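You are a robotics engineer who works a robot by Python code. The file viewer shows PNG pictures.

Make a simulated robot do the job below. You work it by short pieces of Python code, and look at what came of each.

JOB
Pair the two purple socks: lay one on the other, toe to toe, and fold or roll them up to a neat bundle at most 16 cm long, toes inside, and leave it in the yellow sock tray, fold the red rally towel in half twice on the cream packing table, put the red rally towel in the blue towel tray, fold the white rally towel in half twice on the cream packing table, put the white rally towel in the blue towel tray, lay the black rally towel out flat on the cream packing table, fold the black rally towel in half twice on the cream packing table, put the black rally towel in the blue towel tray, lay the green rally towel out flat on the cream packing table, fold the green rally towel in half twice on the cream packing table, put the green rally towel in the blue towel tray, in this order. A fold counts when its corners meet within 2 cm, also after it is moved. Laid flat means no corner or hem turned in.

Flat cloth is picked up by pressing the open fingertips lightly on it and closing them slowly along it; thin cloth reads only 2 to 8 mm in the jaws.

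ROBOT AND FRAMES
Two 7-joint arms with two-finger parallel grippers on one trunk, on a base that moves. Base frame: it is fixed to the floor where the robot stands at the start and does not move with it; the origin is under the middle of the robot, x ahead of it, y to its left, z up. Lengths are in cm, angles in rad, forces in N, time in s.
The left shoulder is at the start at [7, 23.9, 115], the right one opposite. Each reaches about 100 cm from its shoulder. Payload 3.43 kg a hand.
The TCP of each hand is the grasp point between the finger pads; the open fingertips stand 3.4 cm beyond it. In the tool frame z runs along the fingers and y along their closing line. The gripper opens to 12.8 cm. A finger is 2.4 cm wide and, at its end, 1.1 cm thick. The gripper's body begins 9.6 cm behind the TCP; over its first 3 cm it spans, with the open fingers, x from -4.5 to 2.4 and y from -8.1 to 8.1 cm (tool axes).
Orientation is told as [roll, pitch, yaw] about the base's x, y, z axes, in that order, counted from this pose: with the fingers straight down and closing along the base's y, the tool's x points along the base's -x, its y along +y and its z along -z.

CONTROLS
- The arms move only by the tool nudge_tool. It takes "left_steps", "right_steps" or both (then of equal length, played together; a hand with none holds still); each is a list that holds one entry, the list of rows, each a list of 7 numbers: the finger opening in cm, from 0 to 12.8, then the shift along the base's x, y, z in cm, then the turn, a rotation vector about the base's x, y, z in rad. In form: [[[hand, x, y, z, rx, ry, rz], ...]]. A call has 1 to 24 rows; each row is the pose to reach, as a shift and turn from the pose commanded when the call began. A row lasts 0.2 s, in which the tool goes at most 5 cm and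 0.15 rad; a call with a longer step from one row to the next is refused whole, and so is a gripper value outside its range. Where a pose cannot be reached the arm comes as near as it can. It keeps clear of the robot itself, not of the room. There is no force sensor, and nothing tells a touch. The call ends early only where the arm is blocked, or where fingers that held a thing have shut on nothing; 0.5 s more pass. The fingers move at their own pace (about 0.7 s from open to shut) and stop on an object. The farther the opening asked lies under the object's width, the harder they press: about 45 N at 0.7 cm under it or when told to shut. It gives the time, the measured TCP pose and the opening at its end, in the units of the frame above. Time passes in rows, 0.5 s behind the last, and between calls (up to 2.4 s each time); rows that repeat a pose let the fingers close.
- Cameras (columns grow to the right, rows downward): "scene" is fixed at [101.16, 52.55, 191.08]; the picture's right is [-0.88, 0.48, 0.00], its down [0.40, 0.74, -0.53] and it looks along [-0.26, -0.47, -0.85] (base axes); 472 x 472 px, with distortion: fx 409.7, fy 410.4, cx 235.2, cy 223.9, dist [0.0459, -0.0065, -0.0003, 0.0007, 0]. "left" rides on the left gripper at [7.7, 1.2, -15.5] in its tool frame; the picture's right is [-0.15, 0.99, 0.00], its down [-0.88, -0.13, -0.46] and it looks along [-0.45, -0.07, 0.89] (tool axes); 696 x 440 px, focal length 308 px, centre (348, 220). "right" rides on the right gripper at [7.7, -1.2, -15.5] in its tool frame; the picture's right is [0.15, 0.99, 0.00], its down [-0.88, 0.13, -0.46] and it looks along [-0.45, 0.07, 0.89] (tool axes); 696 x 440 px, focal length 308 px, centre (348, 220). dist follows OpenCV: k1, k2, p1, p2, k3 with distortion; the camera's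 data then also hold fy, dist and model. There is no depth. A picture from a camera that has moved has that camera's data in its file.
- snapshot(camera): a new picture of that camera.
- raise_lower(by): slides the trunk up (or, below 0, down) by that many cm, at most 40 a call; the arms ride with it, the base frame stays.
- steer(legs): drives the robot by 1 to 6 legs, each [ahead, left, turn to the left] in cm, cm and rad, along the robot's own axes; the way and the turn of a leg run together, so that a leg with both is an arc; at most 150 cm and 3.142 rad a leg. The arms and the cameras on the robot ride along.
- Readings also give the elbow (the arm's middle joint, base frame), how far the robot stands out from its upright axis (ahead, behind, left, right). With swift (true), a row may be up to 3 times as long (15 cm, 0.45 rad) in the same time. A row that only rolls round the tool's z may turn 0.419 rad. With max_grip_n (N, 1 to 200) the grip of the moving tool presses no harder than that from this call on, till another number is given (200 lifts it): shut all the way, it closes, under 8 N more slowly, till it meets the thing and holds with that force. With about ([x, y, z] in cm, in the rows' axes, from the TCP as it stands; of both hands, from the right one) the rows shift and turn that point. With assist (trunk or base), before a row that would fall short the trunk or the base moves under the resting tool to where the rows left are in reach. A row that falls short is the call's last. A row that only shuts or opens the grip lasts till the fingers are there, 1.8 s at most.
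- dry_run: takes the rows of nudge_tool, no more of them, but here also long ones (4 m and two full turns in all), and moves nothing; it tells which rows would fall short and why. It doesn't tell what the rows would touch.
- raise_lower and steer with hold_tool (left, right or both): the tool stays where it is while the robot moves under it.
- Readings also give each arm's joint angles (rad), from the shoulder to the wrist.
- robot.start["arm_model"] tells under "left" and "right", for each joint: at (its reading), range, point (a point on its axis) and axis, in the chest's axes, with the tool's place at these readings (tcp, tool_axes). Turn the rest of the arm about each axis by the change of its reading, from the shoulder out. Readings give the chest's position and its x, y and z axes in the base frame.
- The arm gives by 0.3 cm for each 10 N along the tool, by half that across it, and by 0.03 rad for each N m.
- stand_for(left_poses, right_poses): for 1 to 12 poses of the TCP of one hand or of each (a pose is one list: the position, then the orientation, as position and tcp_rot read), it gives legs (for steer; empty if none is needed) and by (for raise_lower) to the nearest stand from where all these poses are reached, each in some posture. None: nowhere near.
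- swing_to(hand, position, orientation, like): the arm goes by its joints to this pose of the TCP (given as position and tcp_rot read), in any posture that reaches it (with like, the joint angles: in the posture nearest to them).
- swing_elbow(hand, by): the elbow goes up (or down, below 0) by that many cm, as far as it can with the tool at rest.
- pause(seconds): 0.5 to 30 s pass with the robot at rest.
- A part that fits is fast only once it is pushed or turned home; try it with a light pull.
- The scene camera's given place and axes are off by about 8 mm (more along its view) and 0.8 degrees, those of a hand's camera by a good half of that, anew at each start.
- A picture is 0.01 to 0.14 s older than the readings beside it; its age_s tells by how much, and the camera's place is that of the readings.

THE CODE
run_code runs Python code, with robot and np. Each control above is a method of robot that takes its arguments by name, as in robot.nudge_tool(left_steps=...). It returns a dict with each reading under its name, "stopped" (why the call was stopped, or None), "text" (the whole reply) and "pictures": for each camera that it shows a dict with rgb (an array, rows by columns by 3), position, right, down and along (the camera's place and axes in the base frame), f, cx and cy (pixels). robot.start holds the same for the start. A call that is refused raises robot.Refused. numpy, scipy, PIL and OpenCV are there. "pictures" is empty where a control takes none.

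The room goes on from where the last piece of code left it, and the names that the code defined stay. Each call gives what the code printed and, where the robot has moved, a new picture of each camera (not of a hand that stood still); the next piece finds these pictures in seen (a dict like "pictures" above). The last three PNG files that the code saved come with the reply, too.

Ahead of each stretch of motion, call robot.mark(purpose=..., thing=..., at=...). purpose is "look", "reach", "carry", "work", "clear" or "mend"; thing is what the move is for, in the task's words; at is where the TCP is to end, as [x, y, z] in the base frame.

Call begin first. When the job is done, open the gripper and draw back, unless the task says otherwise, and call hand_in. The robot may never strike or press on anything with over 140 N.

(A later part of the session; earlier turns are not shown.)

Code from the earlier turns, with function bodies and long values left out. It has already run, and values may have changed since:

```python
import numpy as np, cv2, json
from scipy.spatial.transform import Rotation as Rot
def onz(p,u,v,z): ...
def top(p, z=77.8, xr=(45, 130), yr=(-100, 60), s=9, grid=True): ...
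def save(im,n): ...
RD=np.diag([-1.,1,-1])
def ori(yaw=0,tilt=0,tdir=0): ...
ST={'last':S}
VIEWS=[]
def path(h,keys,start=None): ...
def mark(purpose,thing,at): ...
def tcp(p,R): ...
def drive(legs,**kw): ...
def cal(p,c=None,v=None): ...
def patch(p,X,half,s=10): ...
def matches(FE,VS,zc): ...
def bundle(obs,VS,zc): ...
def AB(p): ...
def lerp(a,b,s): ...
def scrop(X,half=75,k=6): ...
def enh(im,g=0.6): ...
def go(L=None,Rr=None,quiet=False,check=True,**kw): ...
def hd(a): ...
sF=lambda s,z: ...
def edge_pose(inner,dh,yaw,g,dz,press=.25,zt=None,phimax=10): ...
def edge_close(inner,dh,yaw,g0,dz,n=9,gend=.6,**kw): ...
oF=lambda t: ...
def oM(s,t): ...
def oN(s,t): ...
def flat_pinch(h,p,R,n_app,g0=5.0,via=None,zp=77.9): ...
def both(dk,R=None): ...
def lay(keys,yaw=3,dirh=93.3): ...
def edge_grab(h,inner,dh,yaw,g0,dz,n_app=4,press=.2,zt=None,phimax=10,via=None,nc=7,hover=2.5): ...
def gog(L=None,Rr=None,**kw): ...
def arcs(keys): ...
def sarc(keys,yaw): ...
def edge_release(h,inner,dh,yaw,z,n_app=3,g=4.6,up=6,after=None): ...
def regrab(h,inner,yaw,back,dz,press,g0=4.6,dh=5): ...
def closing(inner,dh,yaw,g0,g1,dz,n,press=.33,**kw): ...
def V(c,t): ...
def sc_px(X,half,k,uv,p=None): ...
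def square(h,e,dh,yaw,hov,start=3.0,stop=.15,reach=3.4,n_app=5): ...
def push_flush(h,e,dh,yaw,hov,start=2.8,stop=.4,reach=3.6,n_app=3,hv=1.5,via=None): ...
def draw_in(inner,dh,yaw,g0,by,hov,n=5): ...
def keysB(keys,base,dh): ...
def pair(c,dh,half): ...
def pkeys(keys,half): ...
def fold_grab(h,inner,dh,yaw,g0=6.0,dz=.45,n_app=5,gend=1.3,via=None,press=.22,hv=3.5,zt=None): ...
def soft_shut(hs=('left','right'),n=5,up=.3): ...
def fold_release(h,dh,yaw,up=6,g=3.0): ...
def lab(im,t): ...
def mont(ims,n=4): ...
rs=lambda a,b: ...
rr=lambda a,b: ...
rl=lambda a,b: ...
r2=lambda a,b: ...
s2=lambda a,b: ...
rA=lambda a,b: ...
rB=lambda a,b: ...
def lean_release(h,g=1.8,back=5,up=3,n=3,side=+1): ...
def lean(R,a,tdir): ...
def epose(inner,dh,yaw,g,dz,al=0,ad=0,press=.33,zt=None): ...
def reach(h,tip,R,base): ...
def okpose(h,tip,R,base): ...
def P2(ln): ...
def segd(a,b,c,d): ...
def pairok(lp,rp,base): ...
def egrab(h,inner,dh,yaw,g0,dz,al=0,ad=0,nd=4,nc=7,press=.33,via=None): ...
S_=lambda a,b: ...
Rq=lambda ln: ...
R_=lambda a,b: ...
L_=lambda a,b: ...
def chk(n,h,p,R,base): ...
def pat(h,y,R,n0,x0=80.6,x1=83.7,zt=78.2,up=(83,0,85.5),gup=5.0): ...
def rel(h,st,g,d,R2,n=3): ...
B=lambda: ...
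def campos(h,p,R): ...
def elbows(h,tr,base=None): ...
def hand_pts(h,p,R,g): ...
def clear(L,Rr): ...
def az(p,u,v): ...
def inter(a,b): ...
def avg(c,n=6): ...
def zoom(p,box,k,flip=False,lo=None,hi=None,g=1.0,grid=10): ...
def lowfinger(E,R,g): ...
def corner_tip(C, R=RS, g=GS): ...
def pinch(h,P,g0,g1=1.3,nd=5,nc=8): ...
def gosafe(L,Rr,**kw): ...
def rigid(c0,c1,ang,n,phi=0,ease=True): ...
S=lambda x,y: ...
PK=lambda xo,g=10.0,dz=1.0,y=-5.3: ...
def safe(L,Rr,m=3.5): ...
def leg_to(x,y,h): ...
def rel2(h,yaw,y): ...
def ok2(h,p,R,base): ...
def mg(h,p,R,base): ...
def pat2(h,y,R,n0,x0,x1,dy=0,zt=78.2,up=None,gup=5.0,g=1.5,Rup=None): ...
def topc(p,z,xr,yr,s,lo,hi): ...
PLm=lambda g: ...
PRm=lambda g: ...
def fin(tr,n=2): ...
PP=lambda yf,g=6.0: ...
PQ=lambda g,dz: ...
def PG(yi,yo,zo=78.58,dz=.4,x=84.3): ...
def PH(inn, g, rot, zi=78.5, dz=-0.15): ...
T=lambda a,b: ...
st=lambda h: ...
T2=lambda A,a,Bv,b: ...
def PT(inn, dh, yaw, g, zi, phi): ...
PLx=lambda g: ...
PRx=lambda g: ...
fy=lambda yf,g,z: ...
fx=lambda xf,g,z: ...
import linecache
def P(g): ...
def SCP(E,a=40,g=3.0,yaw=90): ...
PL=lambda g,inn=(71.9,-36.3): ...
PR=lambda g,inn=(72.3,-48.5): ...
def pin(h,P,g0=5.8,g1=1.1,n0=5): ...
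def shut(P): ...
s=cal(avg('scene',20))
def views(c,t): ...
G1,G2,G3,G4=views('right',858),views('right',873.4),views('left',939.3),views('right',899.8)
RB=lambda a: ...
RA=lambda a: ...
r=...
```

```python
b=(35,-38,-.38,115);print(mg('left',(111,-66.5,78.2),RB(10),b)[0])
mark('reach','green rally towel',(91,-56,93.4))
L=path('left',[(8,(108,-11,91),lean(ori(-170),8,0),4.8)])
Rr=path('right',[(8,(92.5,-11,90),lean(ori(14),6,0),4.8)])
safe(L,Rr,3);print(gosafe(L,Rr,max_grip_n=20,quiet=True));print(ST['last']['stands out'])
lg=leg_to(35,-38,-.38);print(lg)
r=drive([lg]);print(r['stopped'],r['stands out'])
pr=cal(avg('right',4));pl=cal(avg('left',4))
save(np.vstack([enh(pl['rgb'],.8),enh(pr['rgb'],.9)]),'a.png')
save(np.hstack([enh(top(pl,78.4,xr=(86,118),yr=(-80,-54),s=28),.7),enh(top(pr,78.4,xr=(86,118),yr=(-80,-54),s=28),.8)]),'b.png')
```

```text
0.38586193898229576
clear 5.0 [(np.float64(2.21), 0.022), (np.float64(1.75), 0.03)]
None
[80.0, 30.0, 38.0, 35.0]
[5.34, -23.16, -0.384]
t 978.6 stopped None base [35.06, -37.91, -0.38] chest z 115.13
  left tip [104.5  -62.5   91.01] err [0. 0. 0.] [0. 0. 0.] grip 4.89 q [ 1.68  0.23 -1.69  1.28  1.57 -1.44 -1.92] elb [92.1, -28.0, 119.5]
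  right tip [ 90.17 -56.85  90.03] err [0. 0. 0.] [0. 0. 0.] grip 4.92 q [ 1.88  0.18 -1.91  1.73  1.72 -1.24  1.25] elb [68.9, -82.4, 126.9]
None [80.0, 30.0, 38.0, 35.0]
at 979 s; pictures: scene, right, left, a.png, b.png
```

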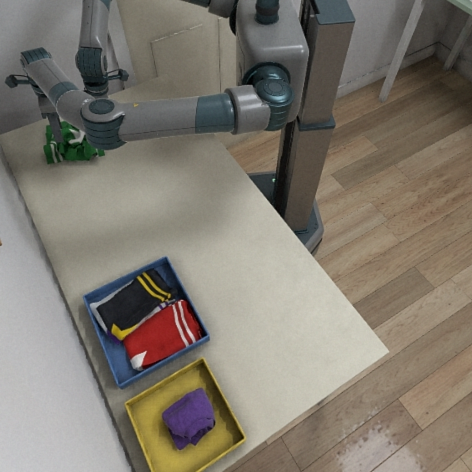

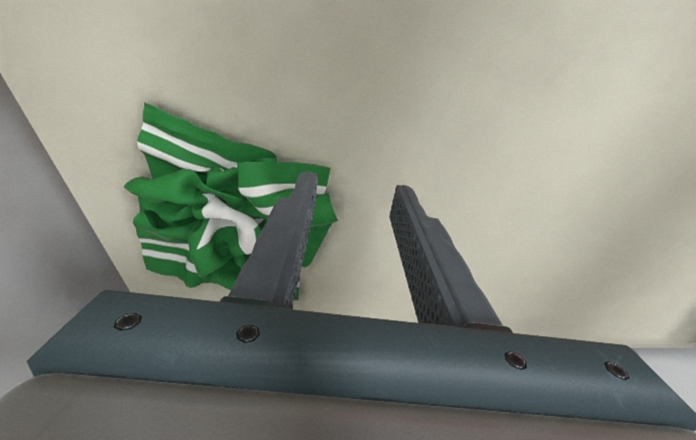

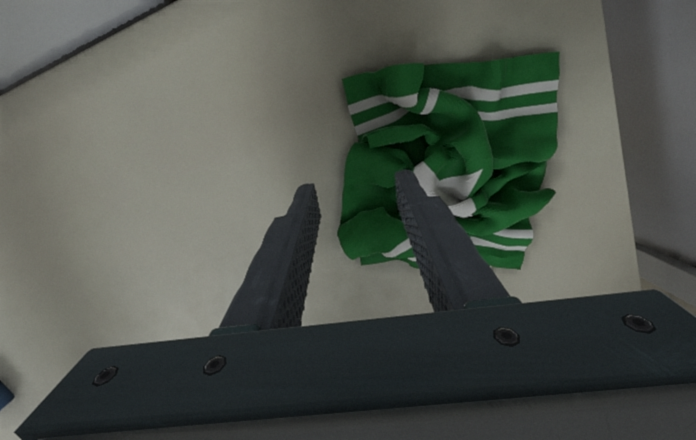

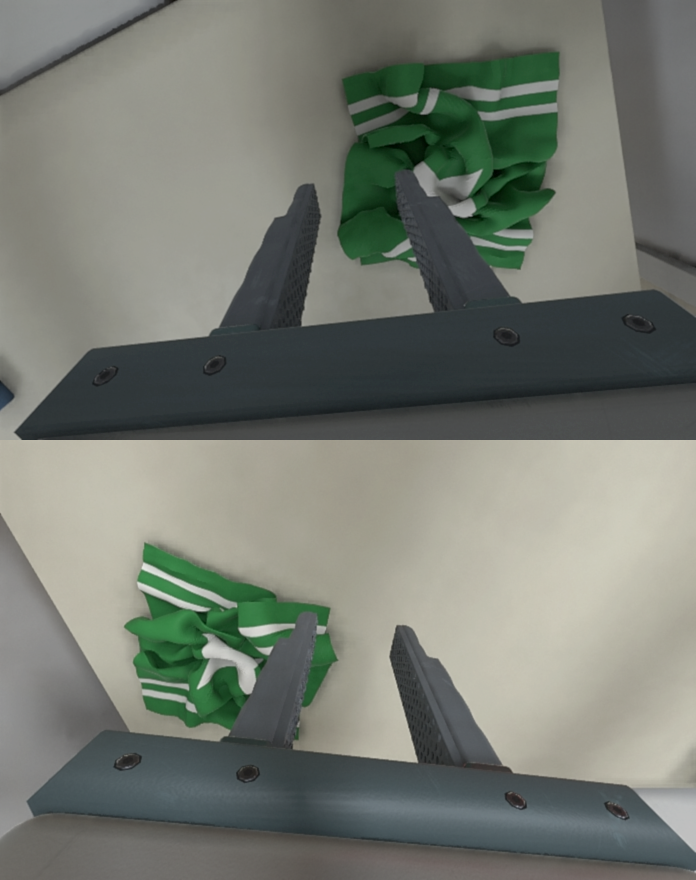

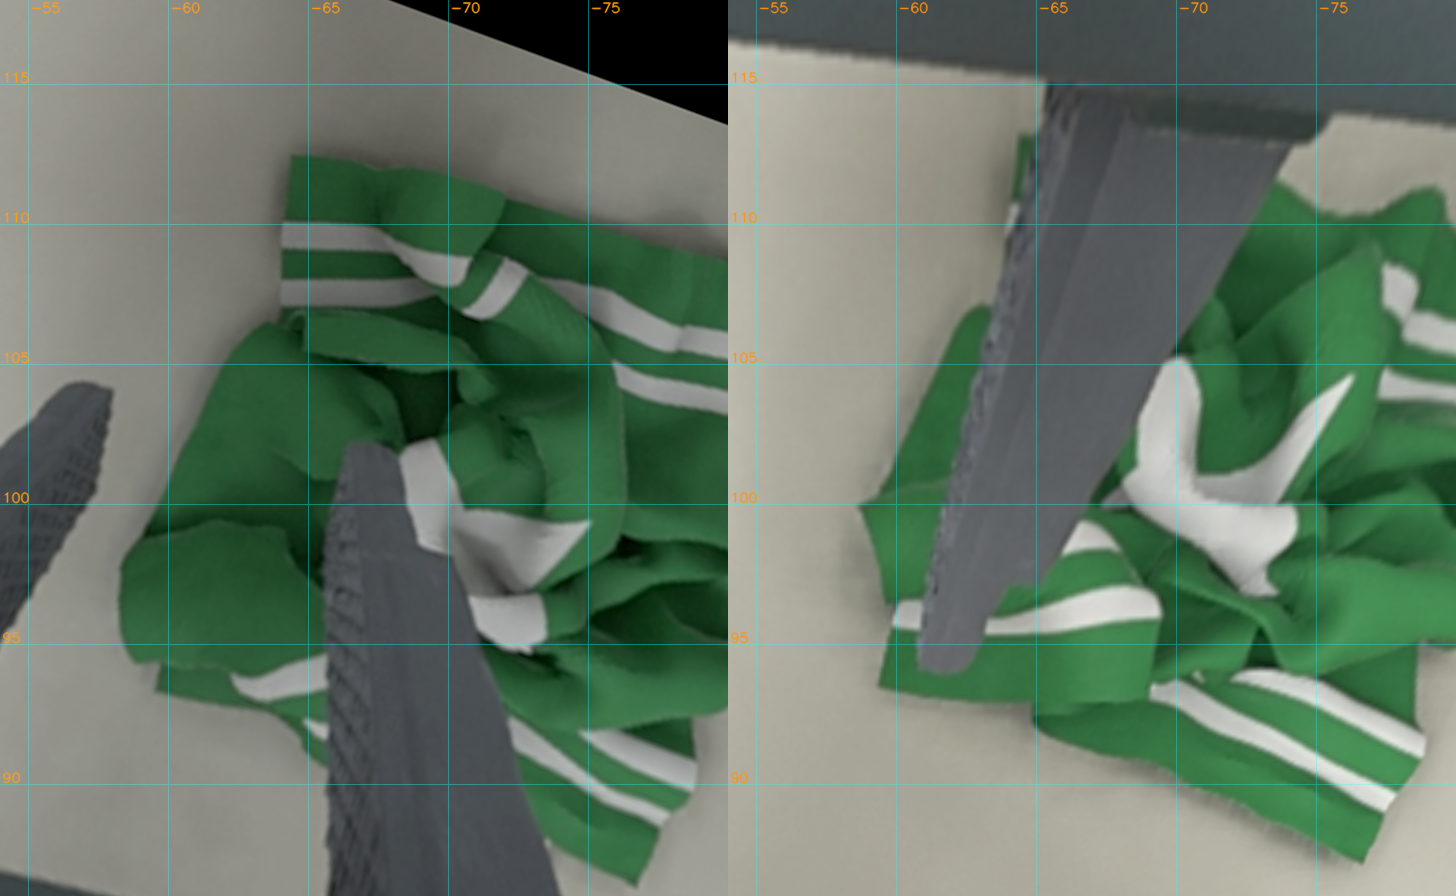

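```python
pr=cal(avg('right',10));pl=cal(avg('left',10))
save(np.hstack([zoom(pl,(325,45,455,175),7,g=.8,lo=0,hi=130),zoom(pr,(225,140,355,310)[:3]+(270,),7,g=.8,lo=0,hi=200)]),'a.png')
save(np.hstack([zoom(pl,(325,190,455,290),7,g=.8,lo=0,hi=130),zoom(pr,(225,220,355,320),7,g=.8,lo=0,hi=200)]),'b.png')
print(pl['position'],pr['position'])
```

```text
[109.21446535 -63.69176458 110.45191992] [ 80.76380299 -56.46922469 108.08286529]
at 979 s; pictures: a.png, b.png
```

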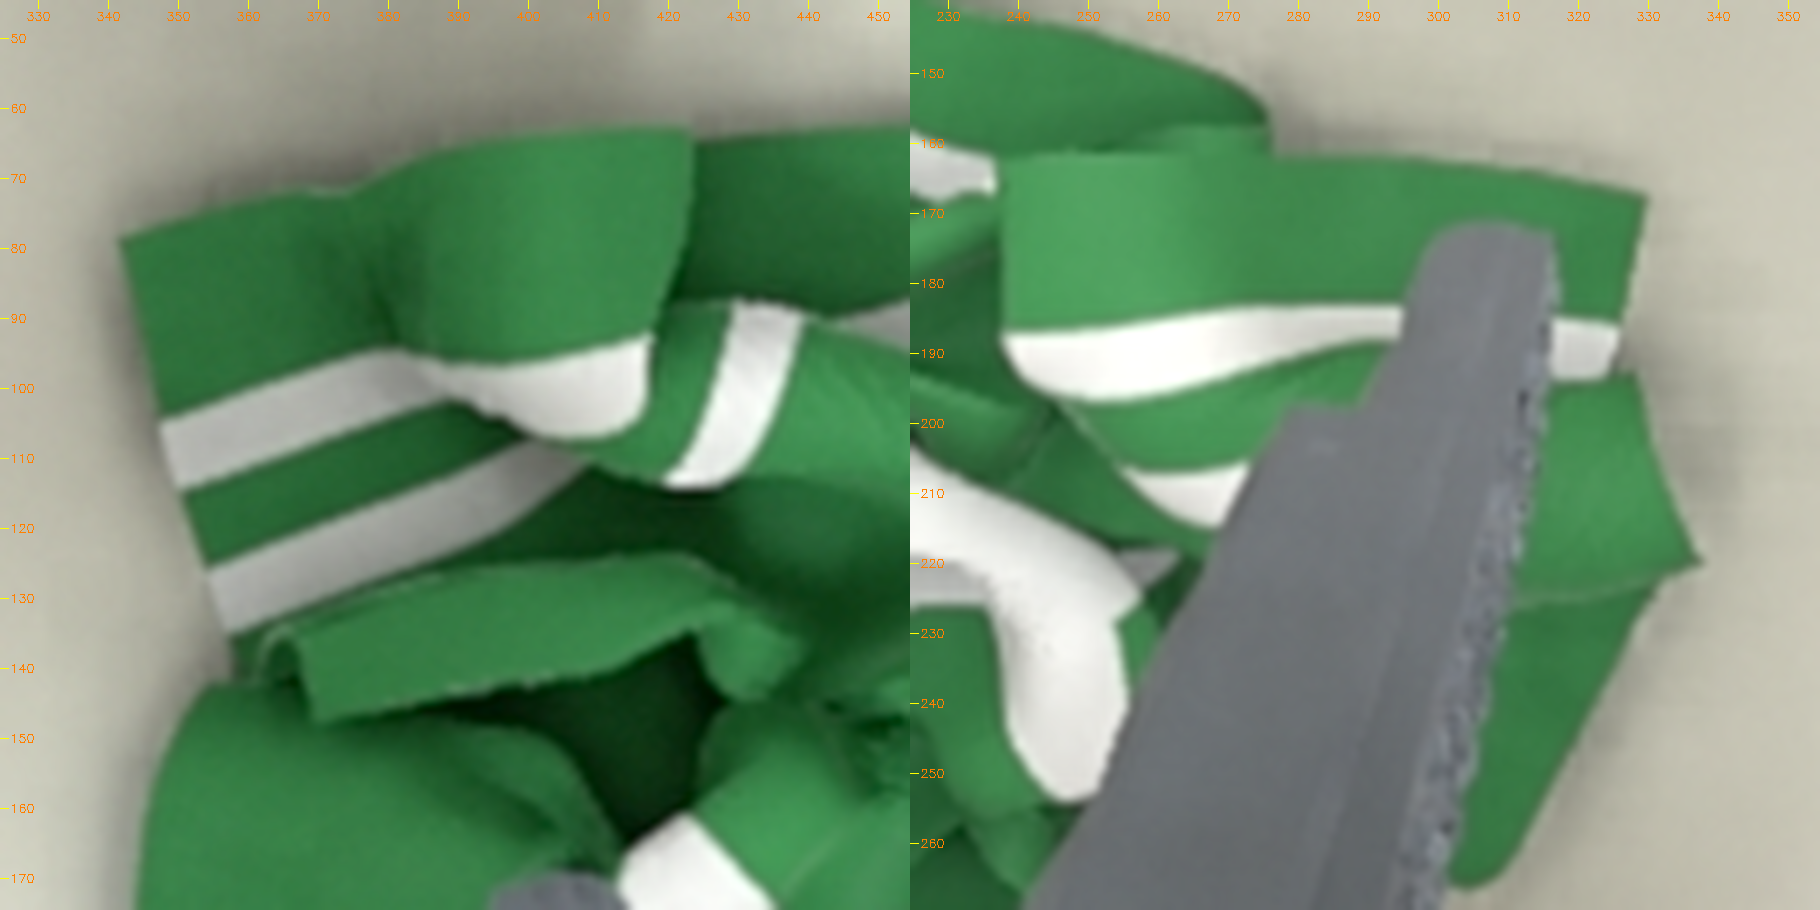

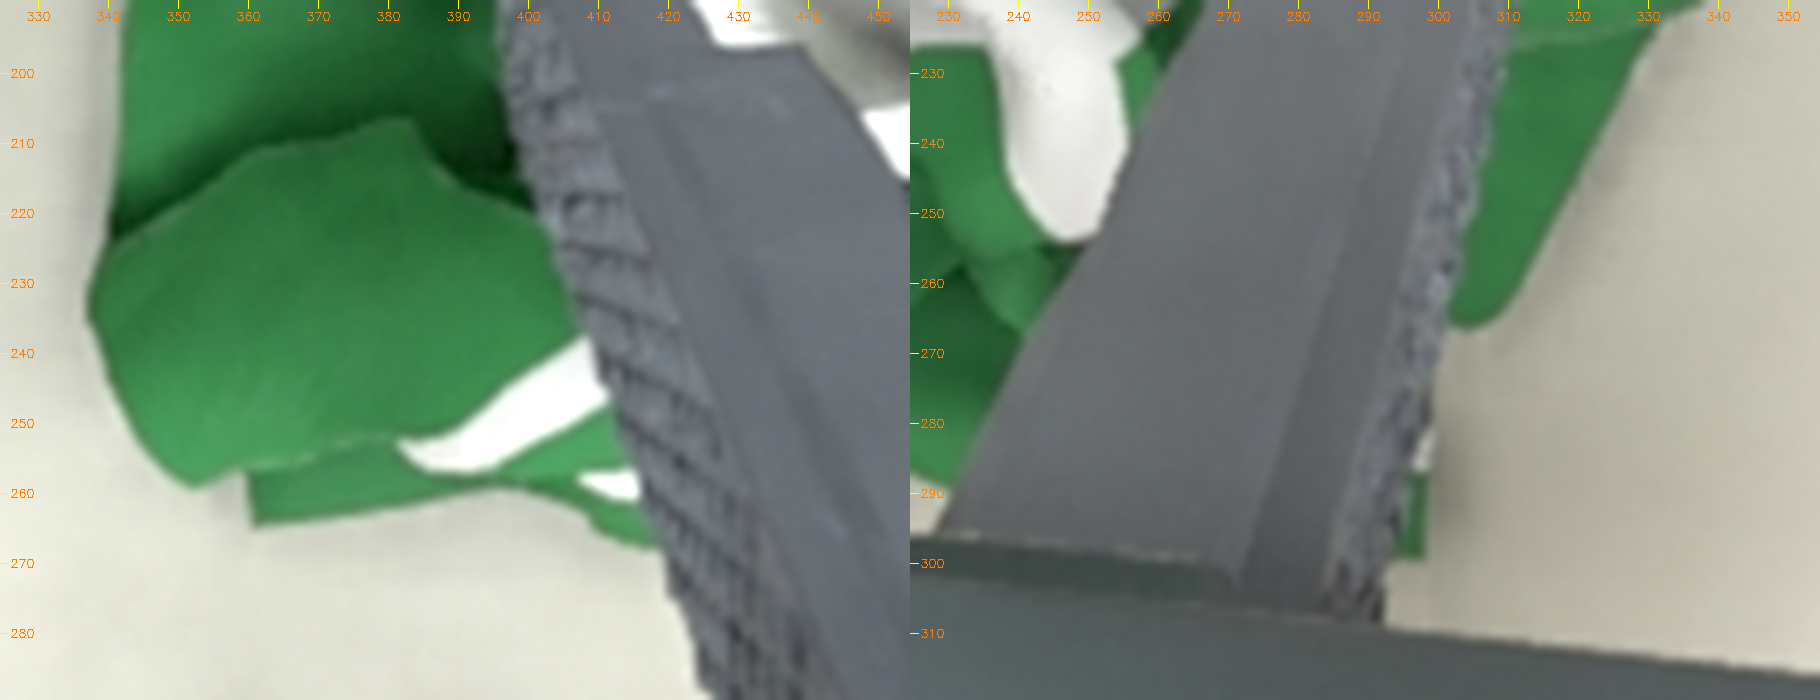

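```python
print('A',T((360.5,265),(330,167.5)))
print('B',T((341.5,78.5),(298,299.5)),'B s1',T((347.5,105),(299,287)))
print('pleat nose at edge',T((352,259),(328,193)),T2(G1,(113,252),pr,(328,193)))
print('A s1 edge',T2(G1,(120,242),pr,(325.5,186)))
print('hem pleat near',T2(G1,(8,147),pr,(237.5,162)))
s=cal(avg('scene',6))
print('B hem pleat top',[onz(pl,423,64,z).round(1) for z in (79,80,81,82)],'foot',[onz(pl,377,72,z).round(1) for z in (78.2,79)])
print('A hem',[onz(pr,u,v,78.3).round(1) for u,v in ((300,163),(280,162),(265,162))])
```

```text
A (array([ 93.4 , -59.41,  78.54]), 0.1)
B (array([112.45, -64.29,  79.05]), 0.09) B s1 (array([110.1 , -63.98,  79.05]), 0.12)
pleat nose at edge (array([ 95.35, -59.28,  80.58]), 0.12) (array([ 95.78, -59.49,  79.7 ]), 0.01)
A s1 edge (array([ 95.7 , -59.83,  78.29]), 0.06)
hem pleat near (array([ 91.83, -67.67,  81.32]), 0.02)
B hem pleat top [array([111. , -71.9,  79. ]), array([110.9, -71.6,  80. ]), array([110.9, -71.3,  81. ]), array([110.8, -71.1,  82. ])] foot [array([111.9, -67.8,  78.2]), array([111.8, -67.7,  79. ])]
A hem [array([ 93.1, -62.4,  78.3]), array([ 93. , -64.5,  78.3]), array([ 93. , -66.1,  78.3])]
at 979 s; pictures: none, as the robot has not moved
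```

```python
innL=np.array([110.9,-66.75]);innR=np.array([93.7,-62.3])
p0,R0,_=epose(innL,-95,-185,4.6,.1,10,-5);p1,R1,_=epose(innR,-97,-7,4.6,.1,10,-7)
L=egrab('left',innL,-95,-185,4.6,.1,10,-5,nd=4,via=[(7,p0+[0,.4,4.5],R0,4.6)])
Rr=egrab('right',innR,-97,-7,4.6,.1,10,-7,nd=4,via=[(7,p1+[-1.0,0,4.0],R1,4.6)])
mark('reach','green rally towel',tcp(Rr[-1][0],Rr[-1][1]))
print(elbows('right',Rr)[::4]);safe(L,Rr);print(gosafe(L,Rr,max_grip_n=20))
pr=cal(avg('right',4));pl=cal(avg('left',4))
save(np.hstack([zoom(pl,(270,110,470,290),4,g=.8,lo=0,hi=150),zoom(pr,(240,110,440,290),4,g=.8,lo=0,hi=200)]),'a.png')
```

```text
[(-83, 126, 0.0), (-84, 123, 0.0), (-83, 120, 0.0), (-83, 119, 0.0), (-83, 119, 0.0)]
clear 6.5 [(np.float64(1.99), 0.018), (np.float64(1.52), 0.015)]
t 984.0 stopped None base [35.06, -37.91, -0.38] chest z 115.18
  left tip [110.96 -66.39  78.33] err [0.04 0.06 0.14] [ 0.     0.004 -0.003] grip 0.24 q [ 1.49  0.06 -1.73  0.83  1.49 -1.26 -2.05] elb [89.8, -35.1, 111.1]
  right tip [ 93.76 -61.86  78.25] err [-0.01  0.13  0.06] [ 0.002 -0.008  0.004] grip 0.27 q [ 1.71  0.19 -2.05  1.65  1.47 -1.1   1.23] elb [69.8, -83.7, 119.6]
None
at 984 s; pictures: scene, right, left, a.png
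```

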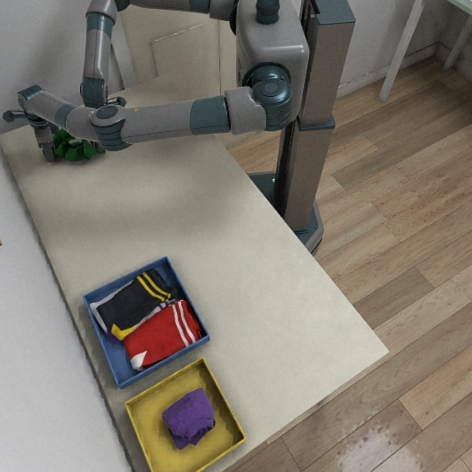

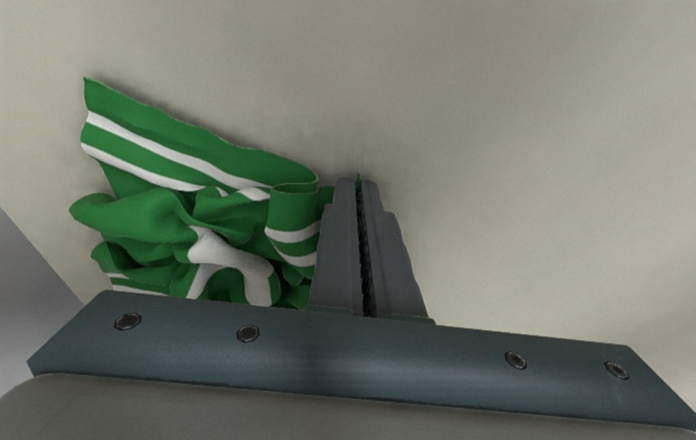

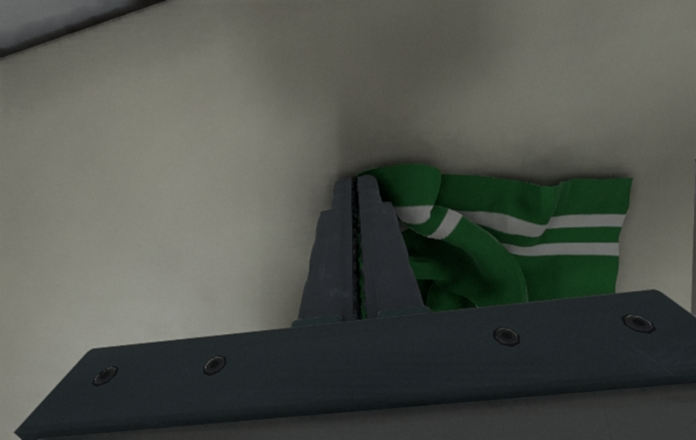

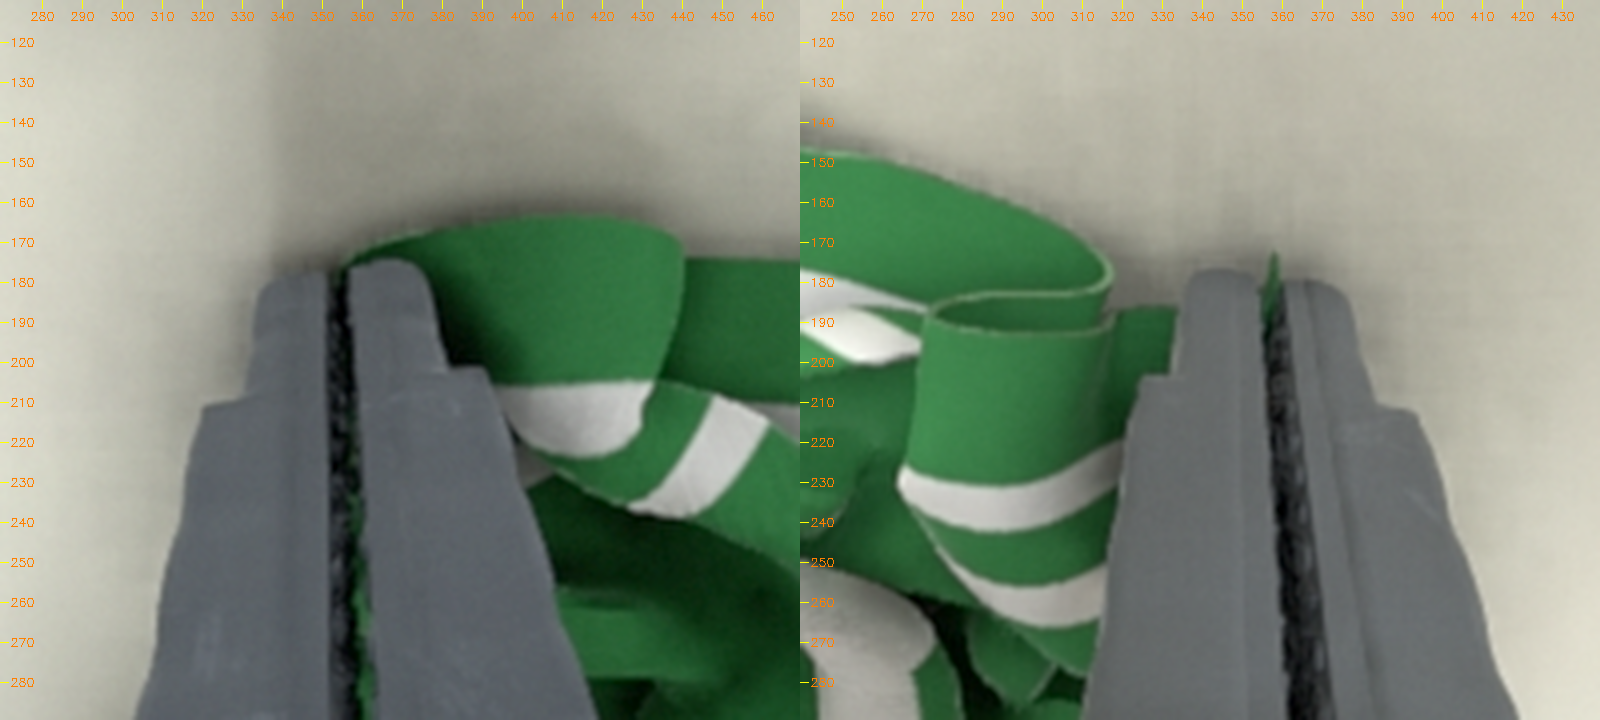

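```python
L=path('left',[(4,(110.5,-63.5,84.5),lean(ori(-178),8,0),None),(10,(105.5,-48,108),lean(ori(-139),6,0),None)])
Rr=path('right',[(4,(90.5,-60.8,84.5),lean(ori(0),6,0),None),(10,(80,-64.5,108),ori(41),None)])
print([round(np.linalg.norm(a[0]-b[0]),1) for a,b in zip(L,Rr)][::2],elbows('right',Rr)[::3])
mark('work','green rally towel',tcp(*Rr[-1][:2]))
safe(L,Rr);print(gosafe(L,Rr,max_grip_n=20))
pr=cal(avg('right',4));pl=cal(avg('left',4));s=cal(avg('scene',4))
save(np.hstack([zoom(pl,(270,90,450,320),4,g=.8,lo=0,hi=150),zoom(pr,(270,90,450,320),4,g=.8,lo=0,hi=200)]),'a.png')
save(enh(scrop((93,-56,95),70,7),.8),'b.png')
```

```text
[np.float64(18.4), np.float64(19.6), np.float64(20.8), np.float64(22.0), np.float64(23.5), np.float64(25.6), np.float64(28.5)] [(-84, 120, 0.0), (-86, 123, 0.0), (-87, 127, 0.0), (-89, 130, 0.0), (-90, 134, 0.0)]
clear 8.7 [(np.float64(3.6), 0.068), (np.float64(3.17), 0.072)]
t 987.4 stopped None base [35.06, -37.9, -0.38] chest z 115.05
  left tip [105.52 -47.86 108.03] err [0.03 0.14 0.03] [0.001 0.001 0.002] grip 0.21 q [ 1.92  0.48 -1.6   1.41  1.75 -1.72 -1.11] elb [91.3, -16.4, 128.3]
  right tip [ 80.01 -64.37 108.03] err [0.   0.13 0.03] [-0.    -0.003  0.003] grip 0.27 q [ 2.1   0.46 -1.7   1.88  2.05 -1.54  0.27] elb [58.5, -90.8, 134.9]
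None
at 992 s; pictures: scene, right, left, a.png, b.png
```

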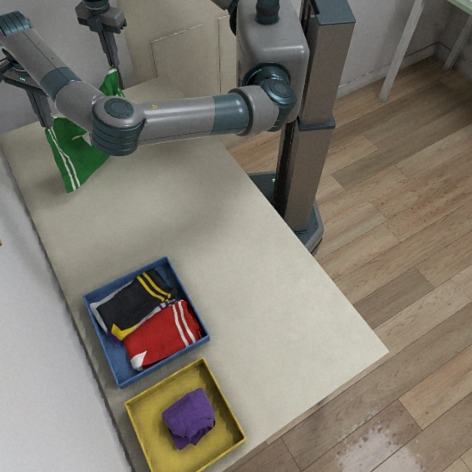

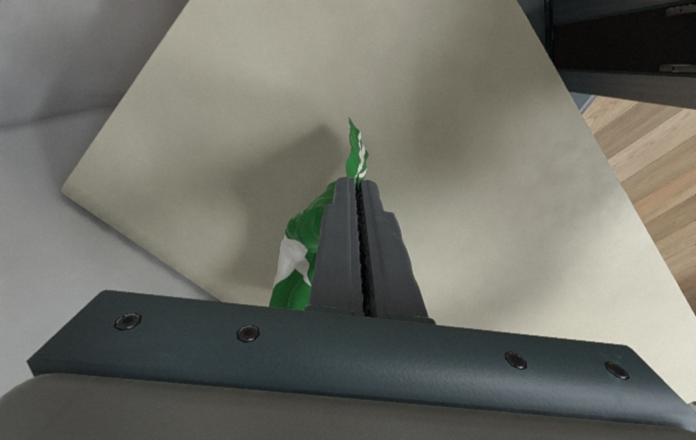

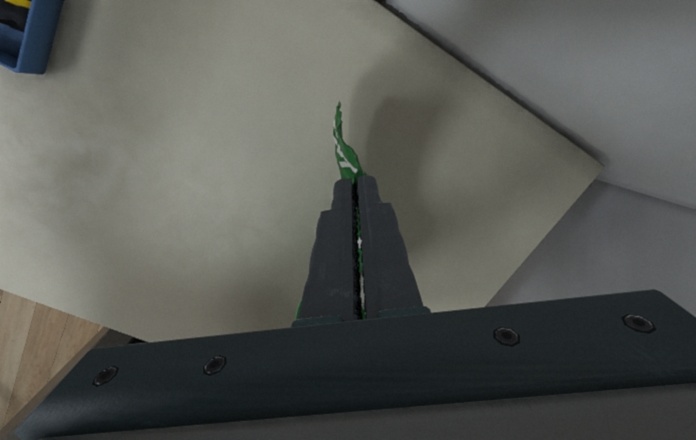

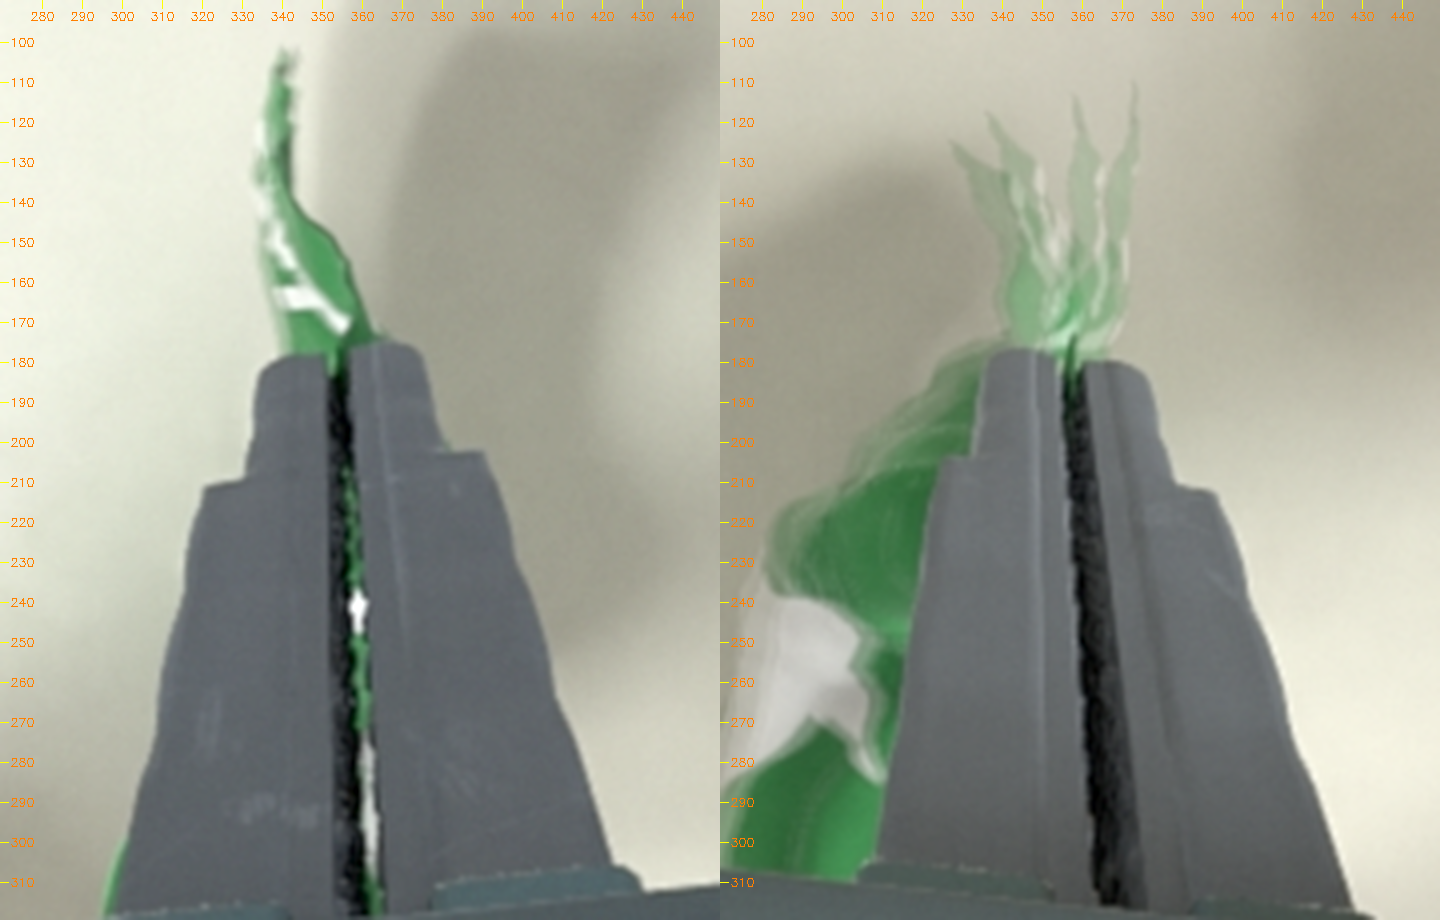

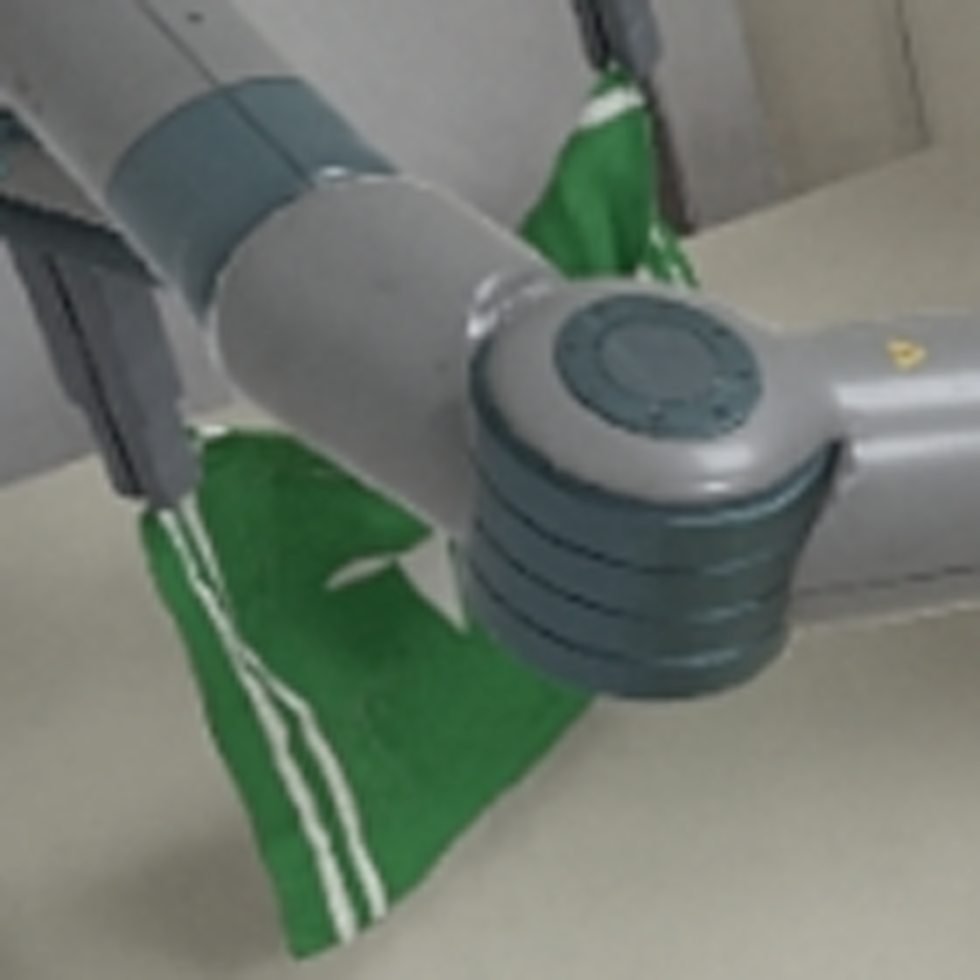

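```python
mark('carry','green rally towel',(75,-44,111.4))
drive([leg_to(23.5,-36.3,0.0)])
mark('carry','green rally towel',(97,-50.5,111.4))
L=path('left',[(9,(97,-15.8,108),lean(ori(-90),4,0),None)])
Rr=path('right',[(9,(97,-50.8,108),lean(ori(90),4,0),None)])
print([round(np.linalg.norm(a[0]-b[0]),1) for a,b in zip(L,Rr)][::2],elbows('right',Rr)[::3])
safe(L,Rr);print(gosafe(L,Rr,max_grip_n=20))
pr=cal(avg('right',1));pl=cal(avg('left',1));s=cal(avg('scene',4))
save(np.hstack([zoom(pl,(270,90,450,320),4,g=.8,lo=0,hi=150),zoom(pr,(270,90,450,320),4,g=.8,lo=0,hi=200)]),'a.png')
save(enh(scrop((97,-33,97),70,7),.8),'b.png')
```

```text
t 993.7 stopped None base [23.44, -36.35, -0.003] chest z 115.06
  left tip [ 92.38 -19.19 108.12] err [0. 0. 0.] [0. 0. 0.] grip 0.21 q [ 1.92  0.49 -1.6   1.41  1.75 -1.72 -1.11] elb [67.5, 4.7, 128.4]
  right tip [ 74.83 -44.04 108.08] err [0. 0. 0.] [0. 0. 0.] grip 0.27 q [ 2.1   0.46 -1.7   1.88  2.05 -1.53  0.27] elb [64.7, -76.6, 134.9]
[np.float64(30.3), np.float64(30.6), np.float64(31.5), np.float64(33.0), np.float64(35.0)] [(-76, 134, 0.0), (-76, 132, 0.0), (-74, 131, 0.0)]
clear 19.1 [(np.float64(0.65), 0.053), (np.float64(2.55), 0.053)]
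t 996.6 stopped None base [23.44, -36.35, -0.003] chest z 115.1
  left tip [ 97.1  -15.86 107.94] err [ 0.11 -0.07 -0.06] [ 0.002  0.002 -0.   ] grip 0.18 q [ 1.89  0.46 -1.61  1.18  1.75 -1.73 -0.84] elb [68.2, 3.8, 127.6]
  right tip [ 97.05 -50.85 107.89] err [ 0.05 -0.04 -0.11] [-0.002 -0.001  0.001] grip 0.27 q [ 1.94  0.36 -1.7   1.15  1.83 -1.66 -0.79] elb [68.9, -72.3, 129.6]
None
at 1000 s; pictures: scene, right, left, a.png, b.png
```

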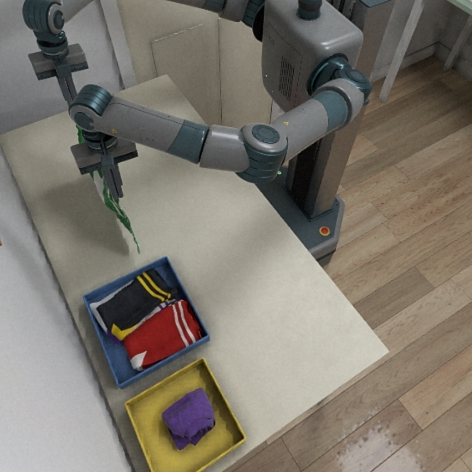

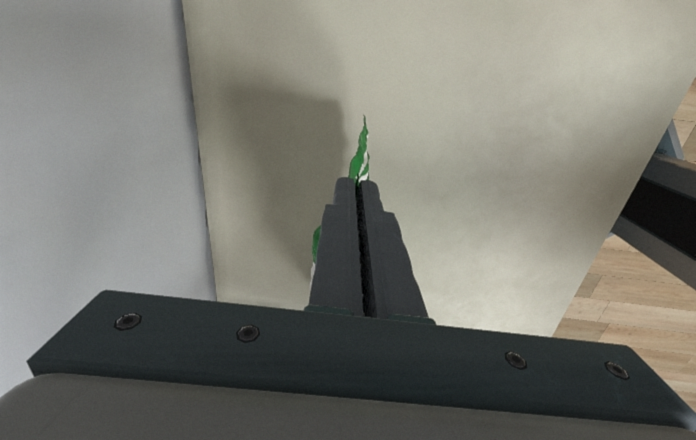

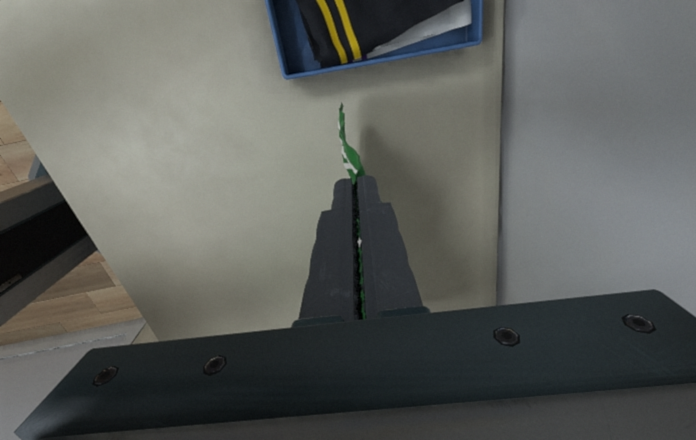

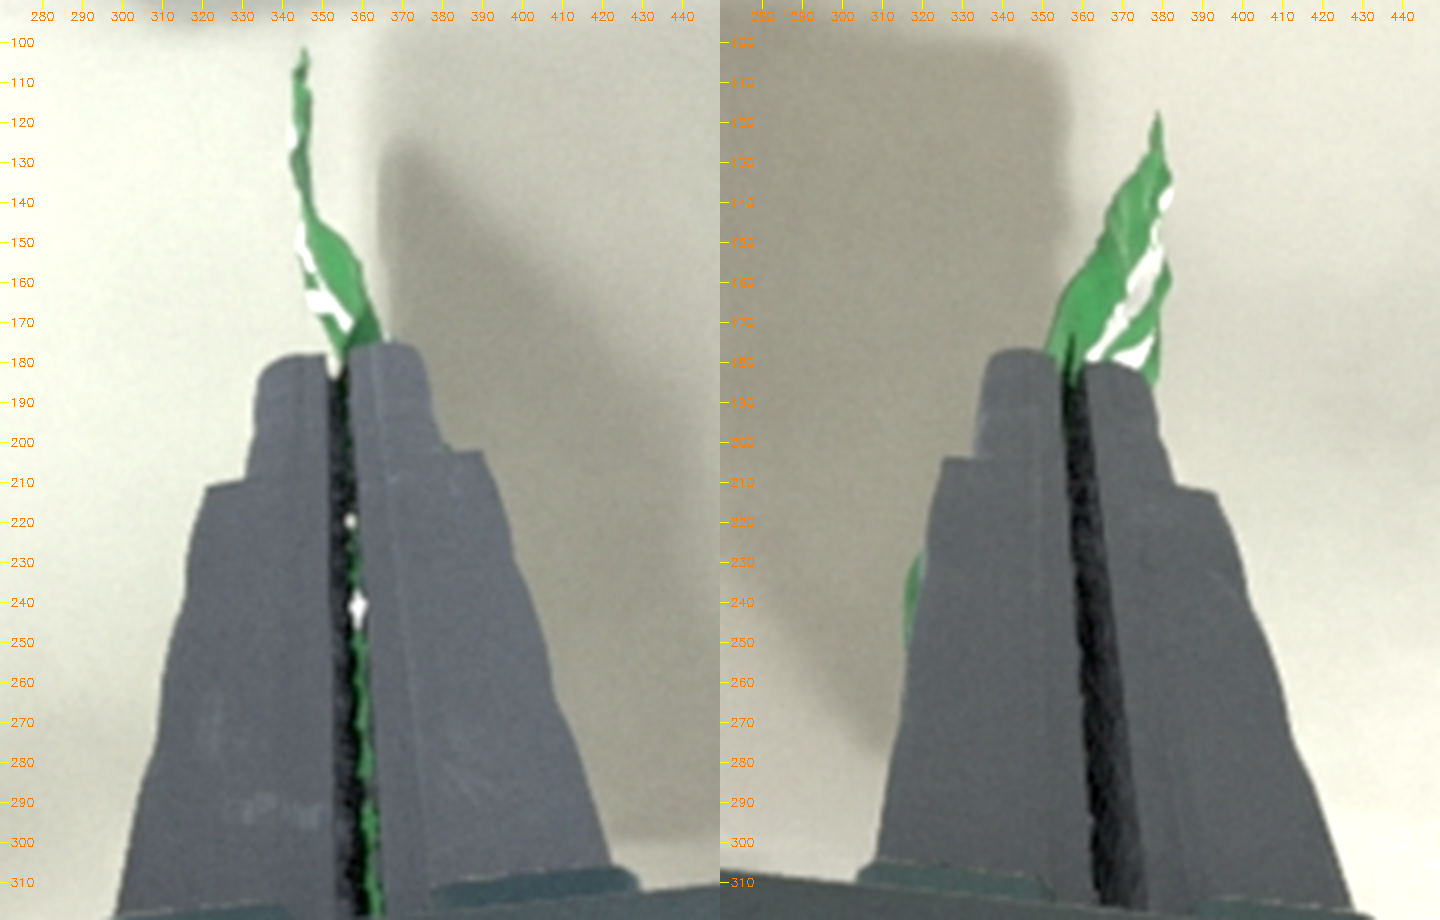

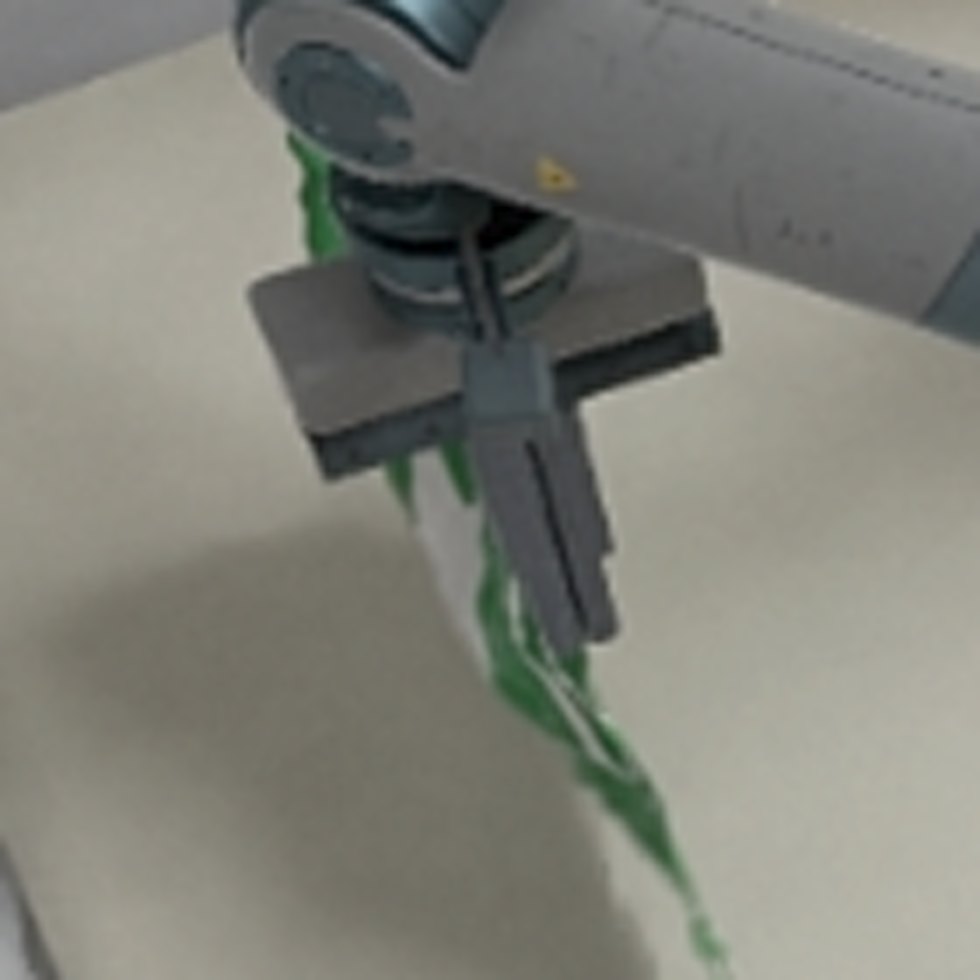

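```python
print('left bottom',[onz(pl,345,101,z).round(1) for z in (81,83,85)])
print('right bottom',[onz(pr,379,117,z).round(1) for z in (81,83,85)])
print(T2(pl,(345,101),s,(139,252)))
s1=cal(avg('scene',1))
save(zoom(s1,(55,95,155,265),6,g=.8,lo=0,hi=220),'a.png')
```

```text
left bottom [array([ 98.5, -12.9,  81. ]), array([ 98.5, -12.7,  83. ]), array([ 98.4, -12.5,  85. ])]
right bottom [array([ 94.9, -52.2,  81. ]), array([ 95. , -52.4,  83. ]), array([ 95.1, -52.7,  85. ])]
(array([ 97.98, -12.48,  84.41]), 0.42)
at 1001 s; pictures: a.png
```

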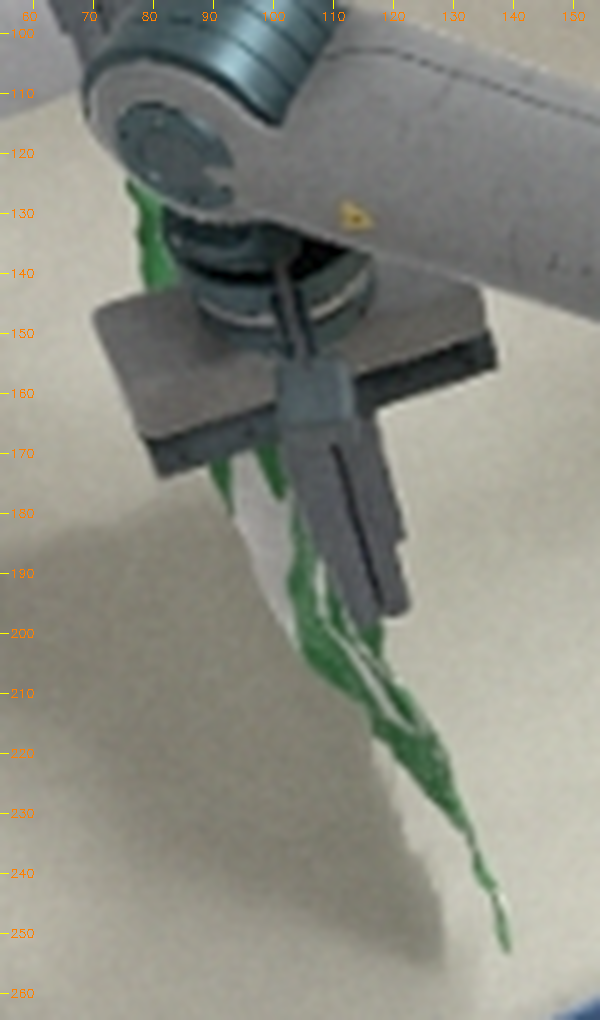

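```python
mark('work','green rally towel',(100,-52.7,109.6))
L=path('left',[(6,(100,-14.1,106.2),lean(ori(-90),6,0),None)])
Rr=path('right',[(6,(100,-52.7,106.2),lean(ori(90),6,0),None)])
safe(L,Rr);print(gosafe(L,Rr,max_grip_n=8))
pr=cal(avg('right',1));pl=cal(avg('left',1));s=cal(avg('scene',1))
save(np.hstack([zoom(pl,(270,90,450,320),4,g=.8,lo=0,hi=150),zoom(pr,(270,90,450,320),4,g=.8,lo=0,hi=200)]),'a.png')
save(zoom(s,(45,95,155,275),5,g=.8,lo=0,hi=220),'b.png')
```

```text
clear 26.6 [(np.float64(0.63), 0.006), (np.float64(0.65), 0.006)]
t 1002.9 stopped None base [23.43, -36.35, -0.003] chest z 115.1
  left tip [100.11 -14.12 106.11] err [ 0.12 -0.04 -0.09] [ 0.005  0.002 -0.002] grip 0.21 q [ 1.86  0.46 -1.61  1.1   1.7  -1.68 -0.92] elb [68.7, 3.5, 126.3]
  right tip [100.08 -52.75 106.09] err [ 0.09 -0.05 -0.11] [-0.     0.002  0.   ] grip 0.27 q [ 1.9   0.35 -1.71  1.08  1.78 -1.62 -0.86] elb [69.4, -72.2, 128.1]
None
at 1004 s; pictures: scene, right, left, a.png, b.png
```

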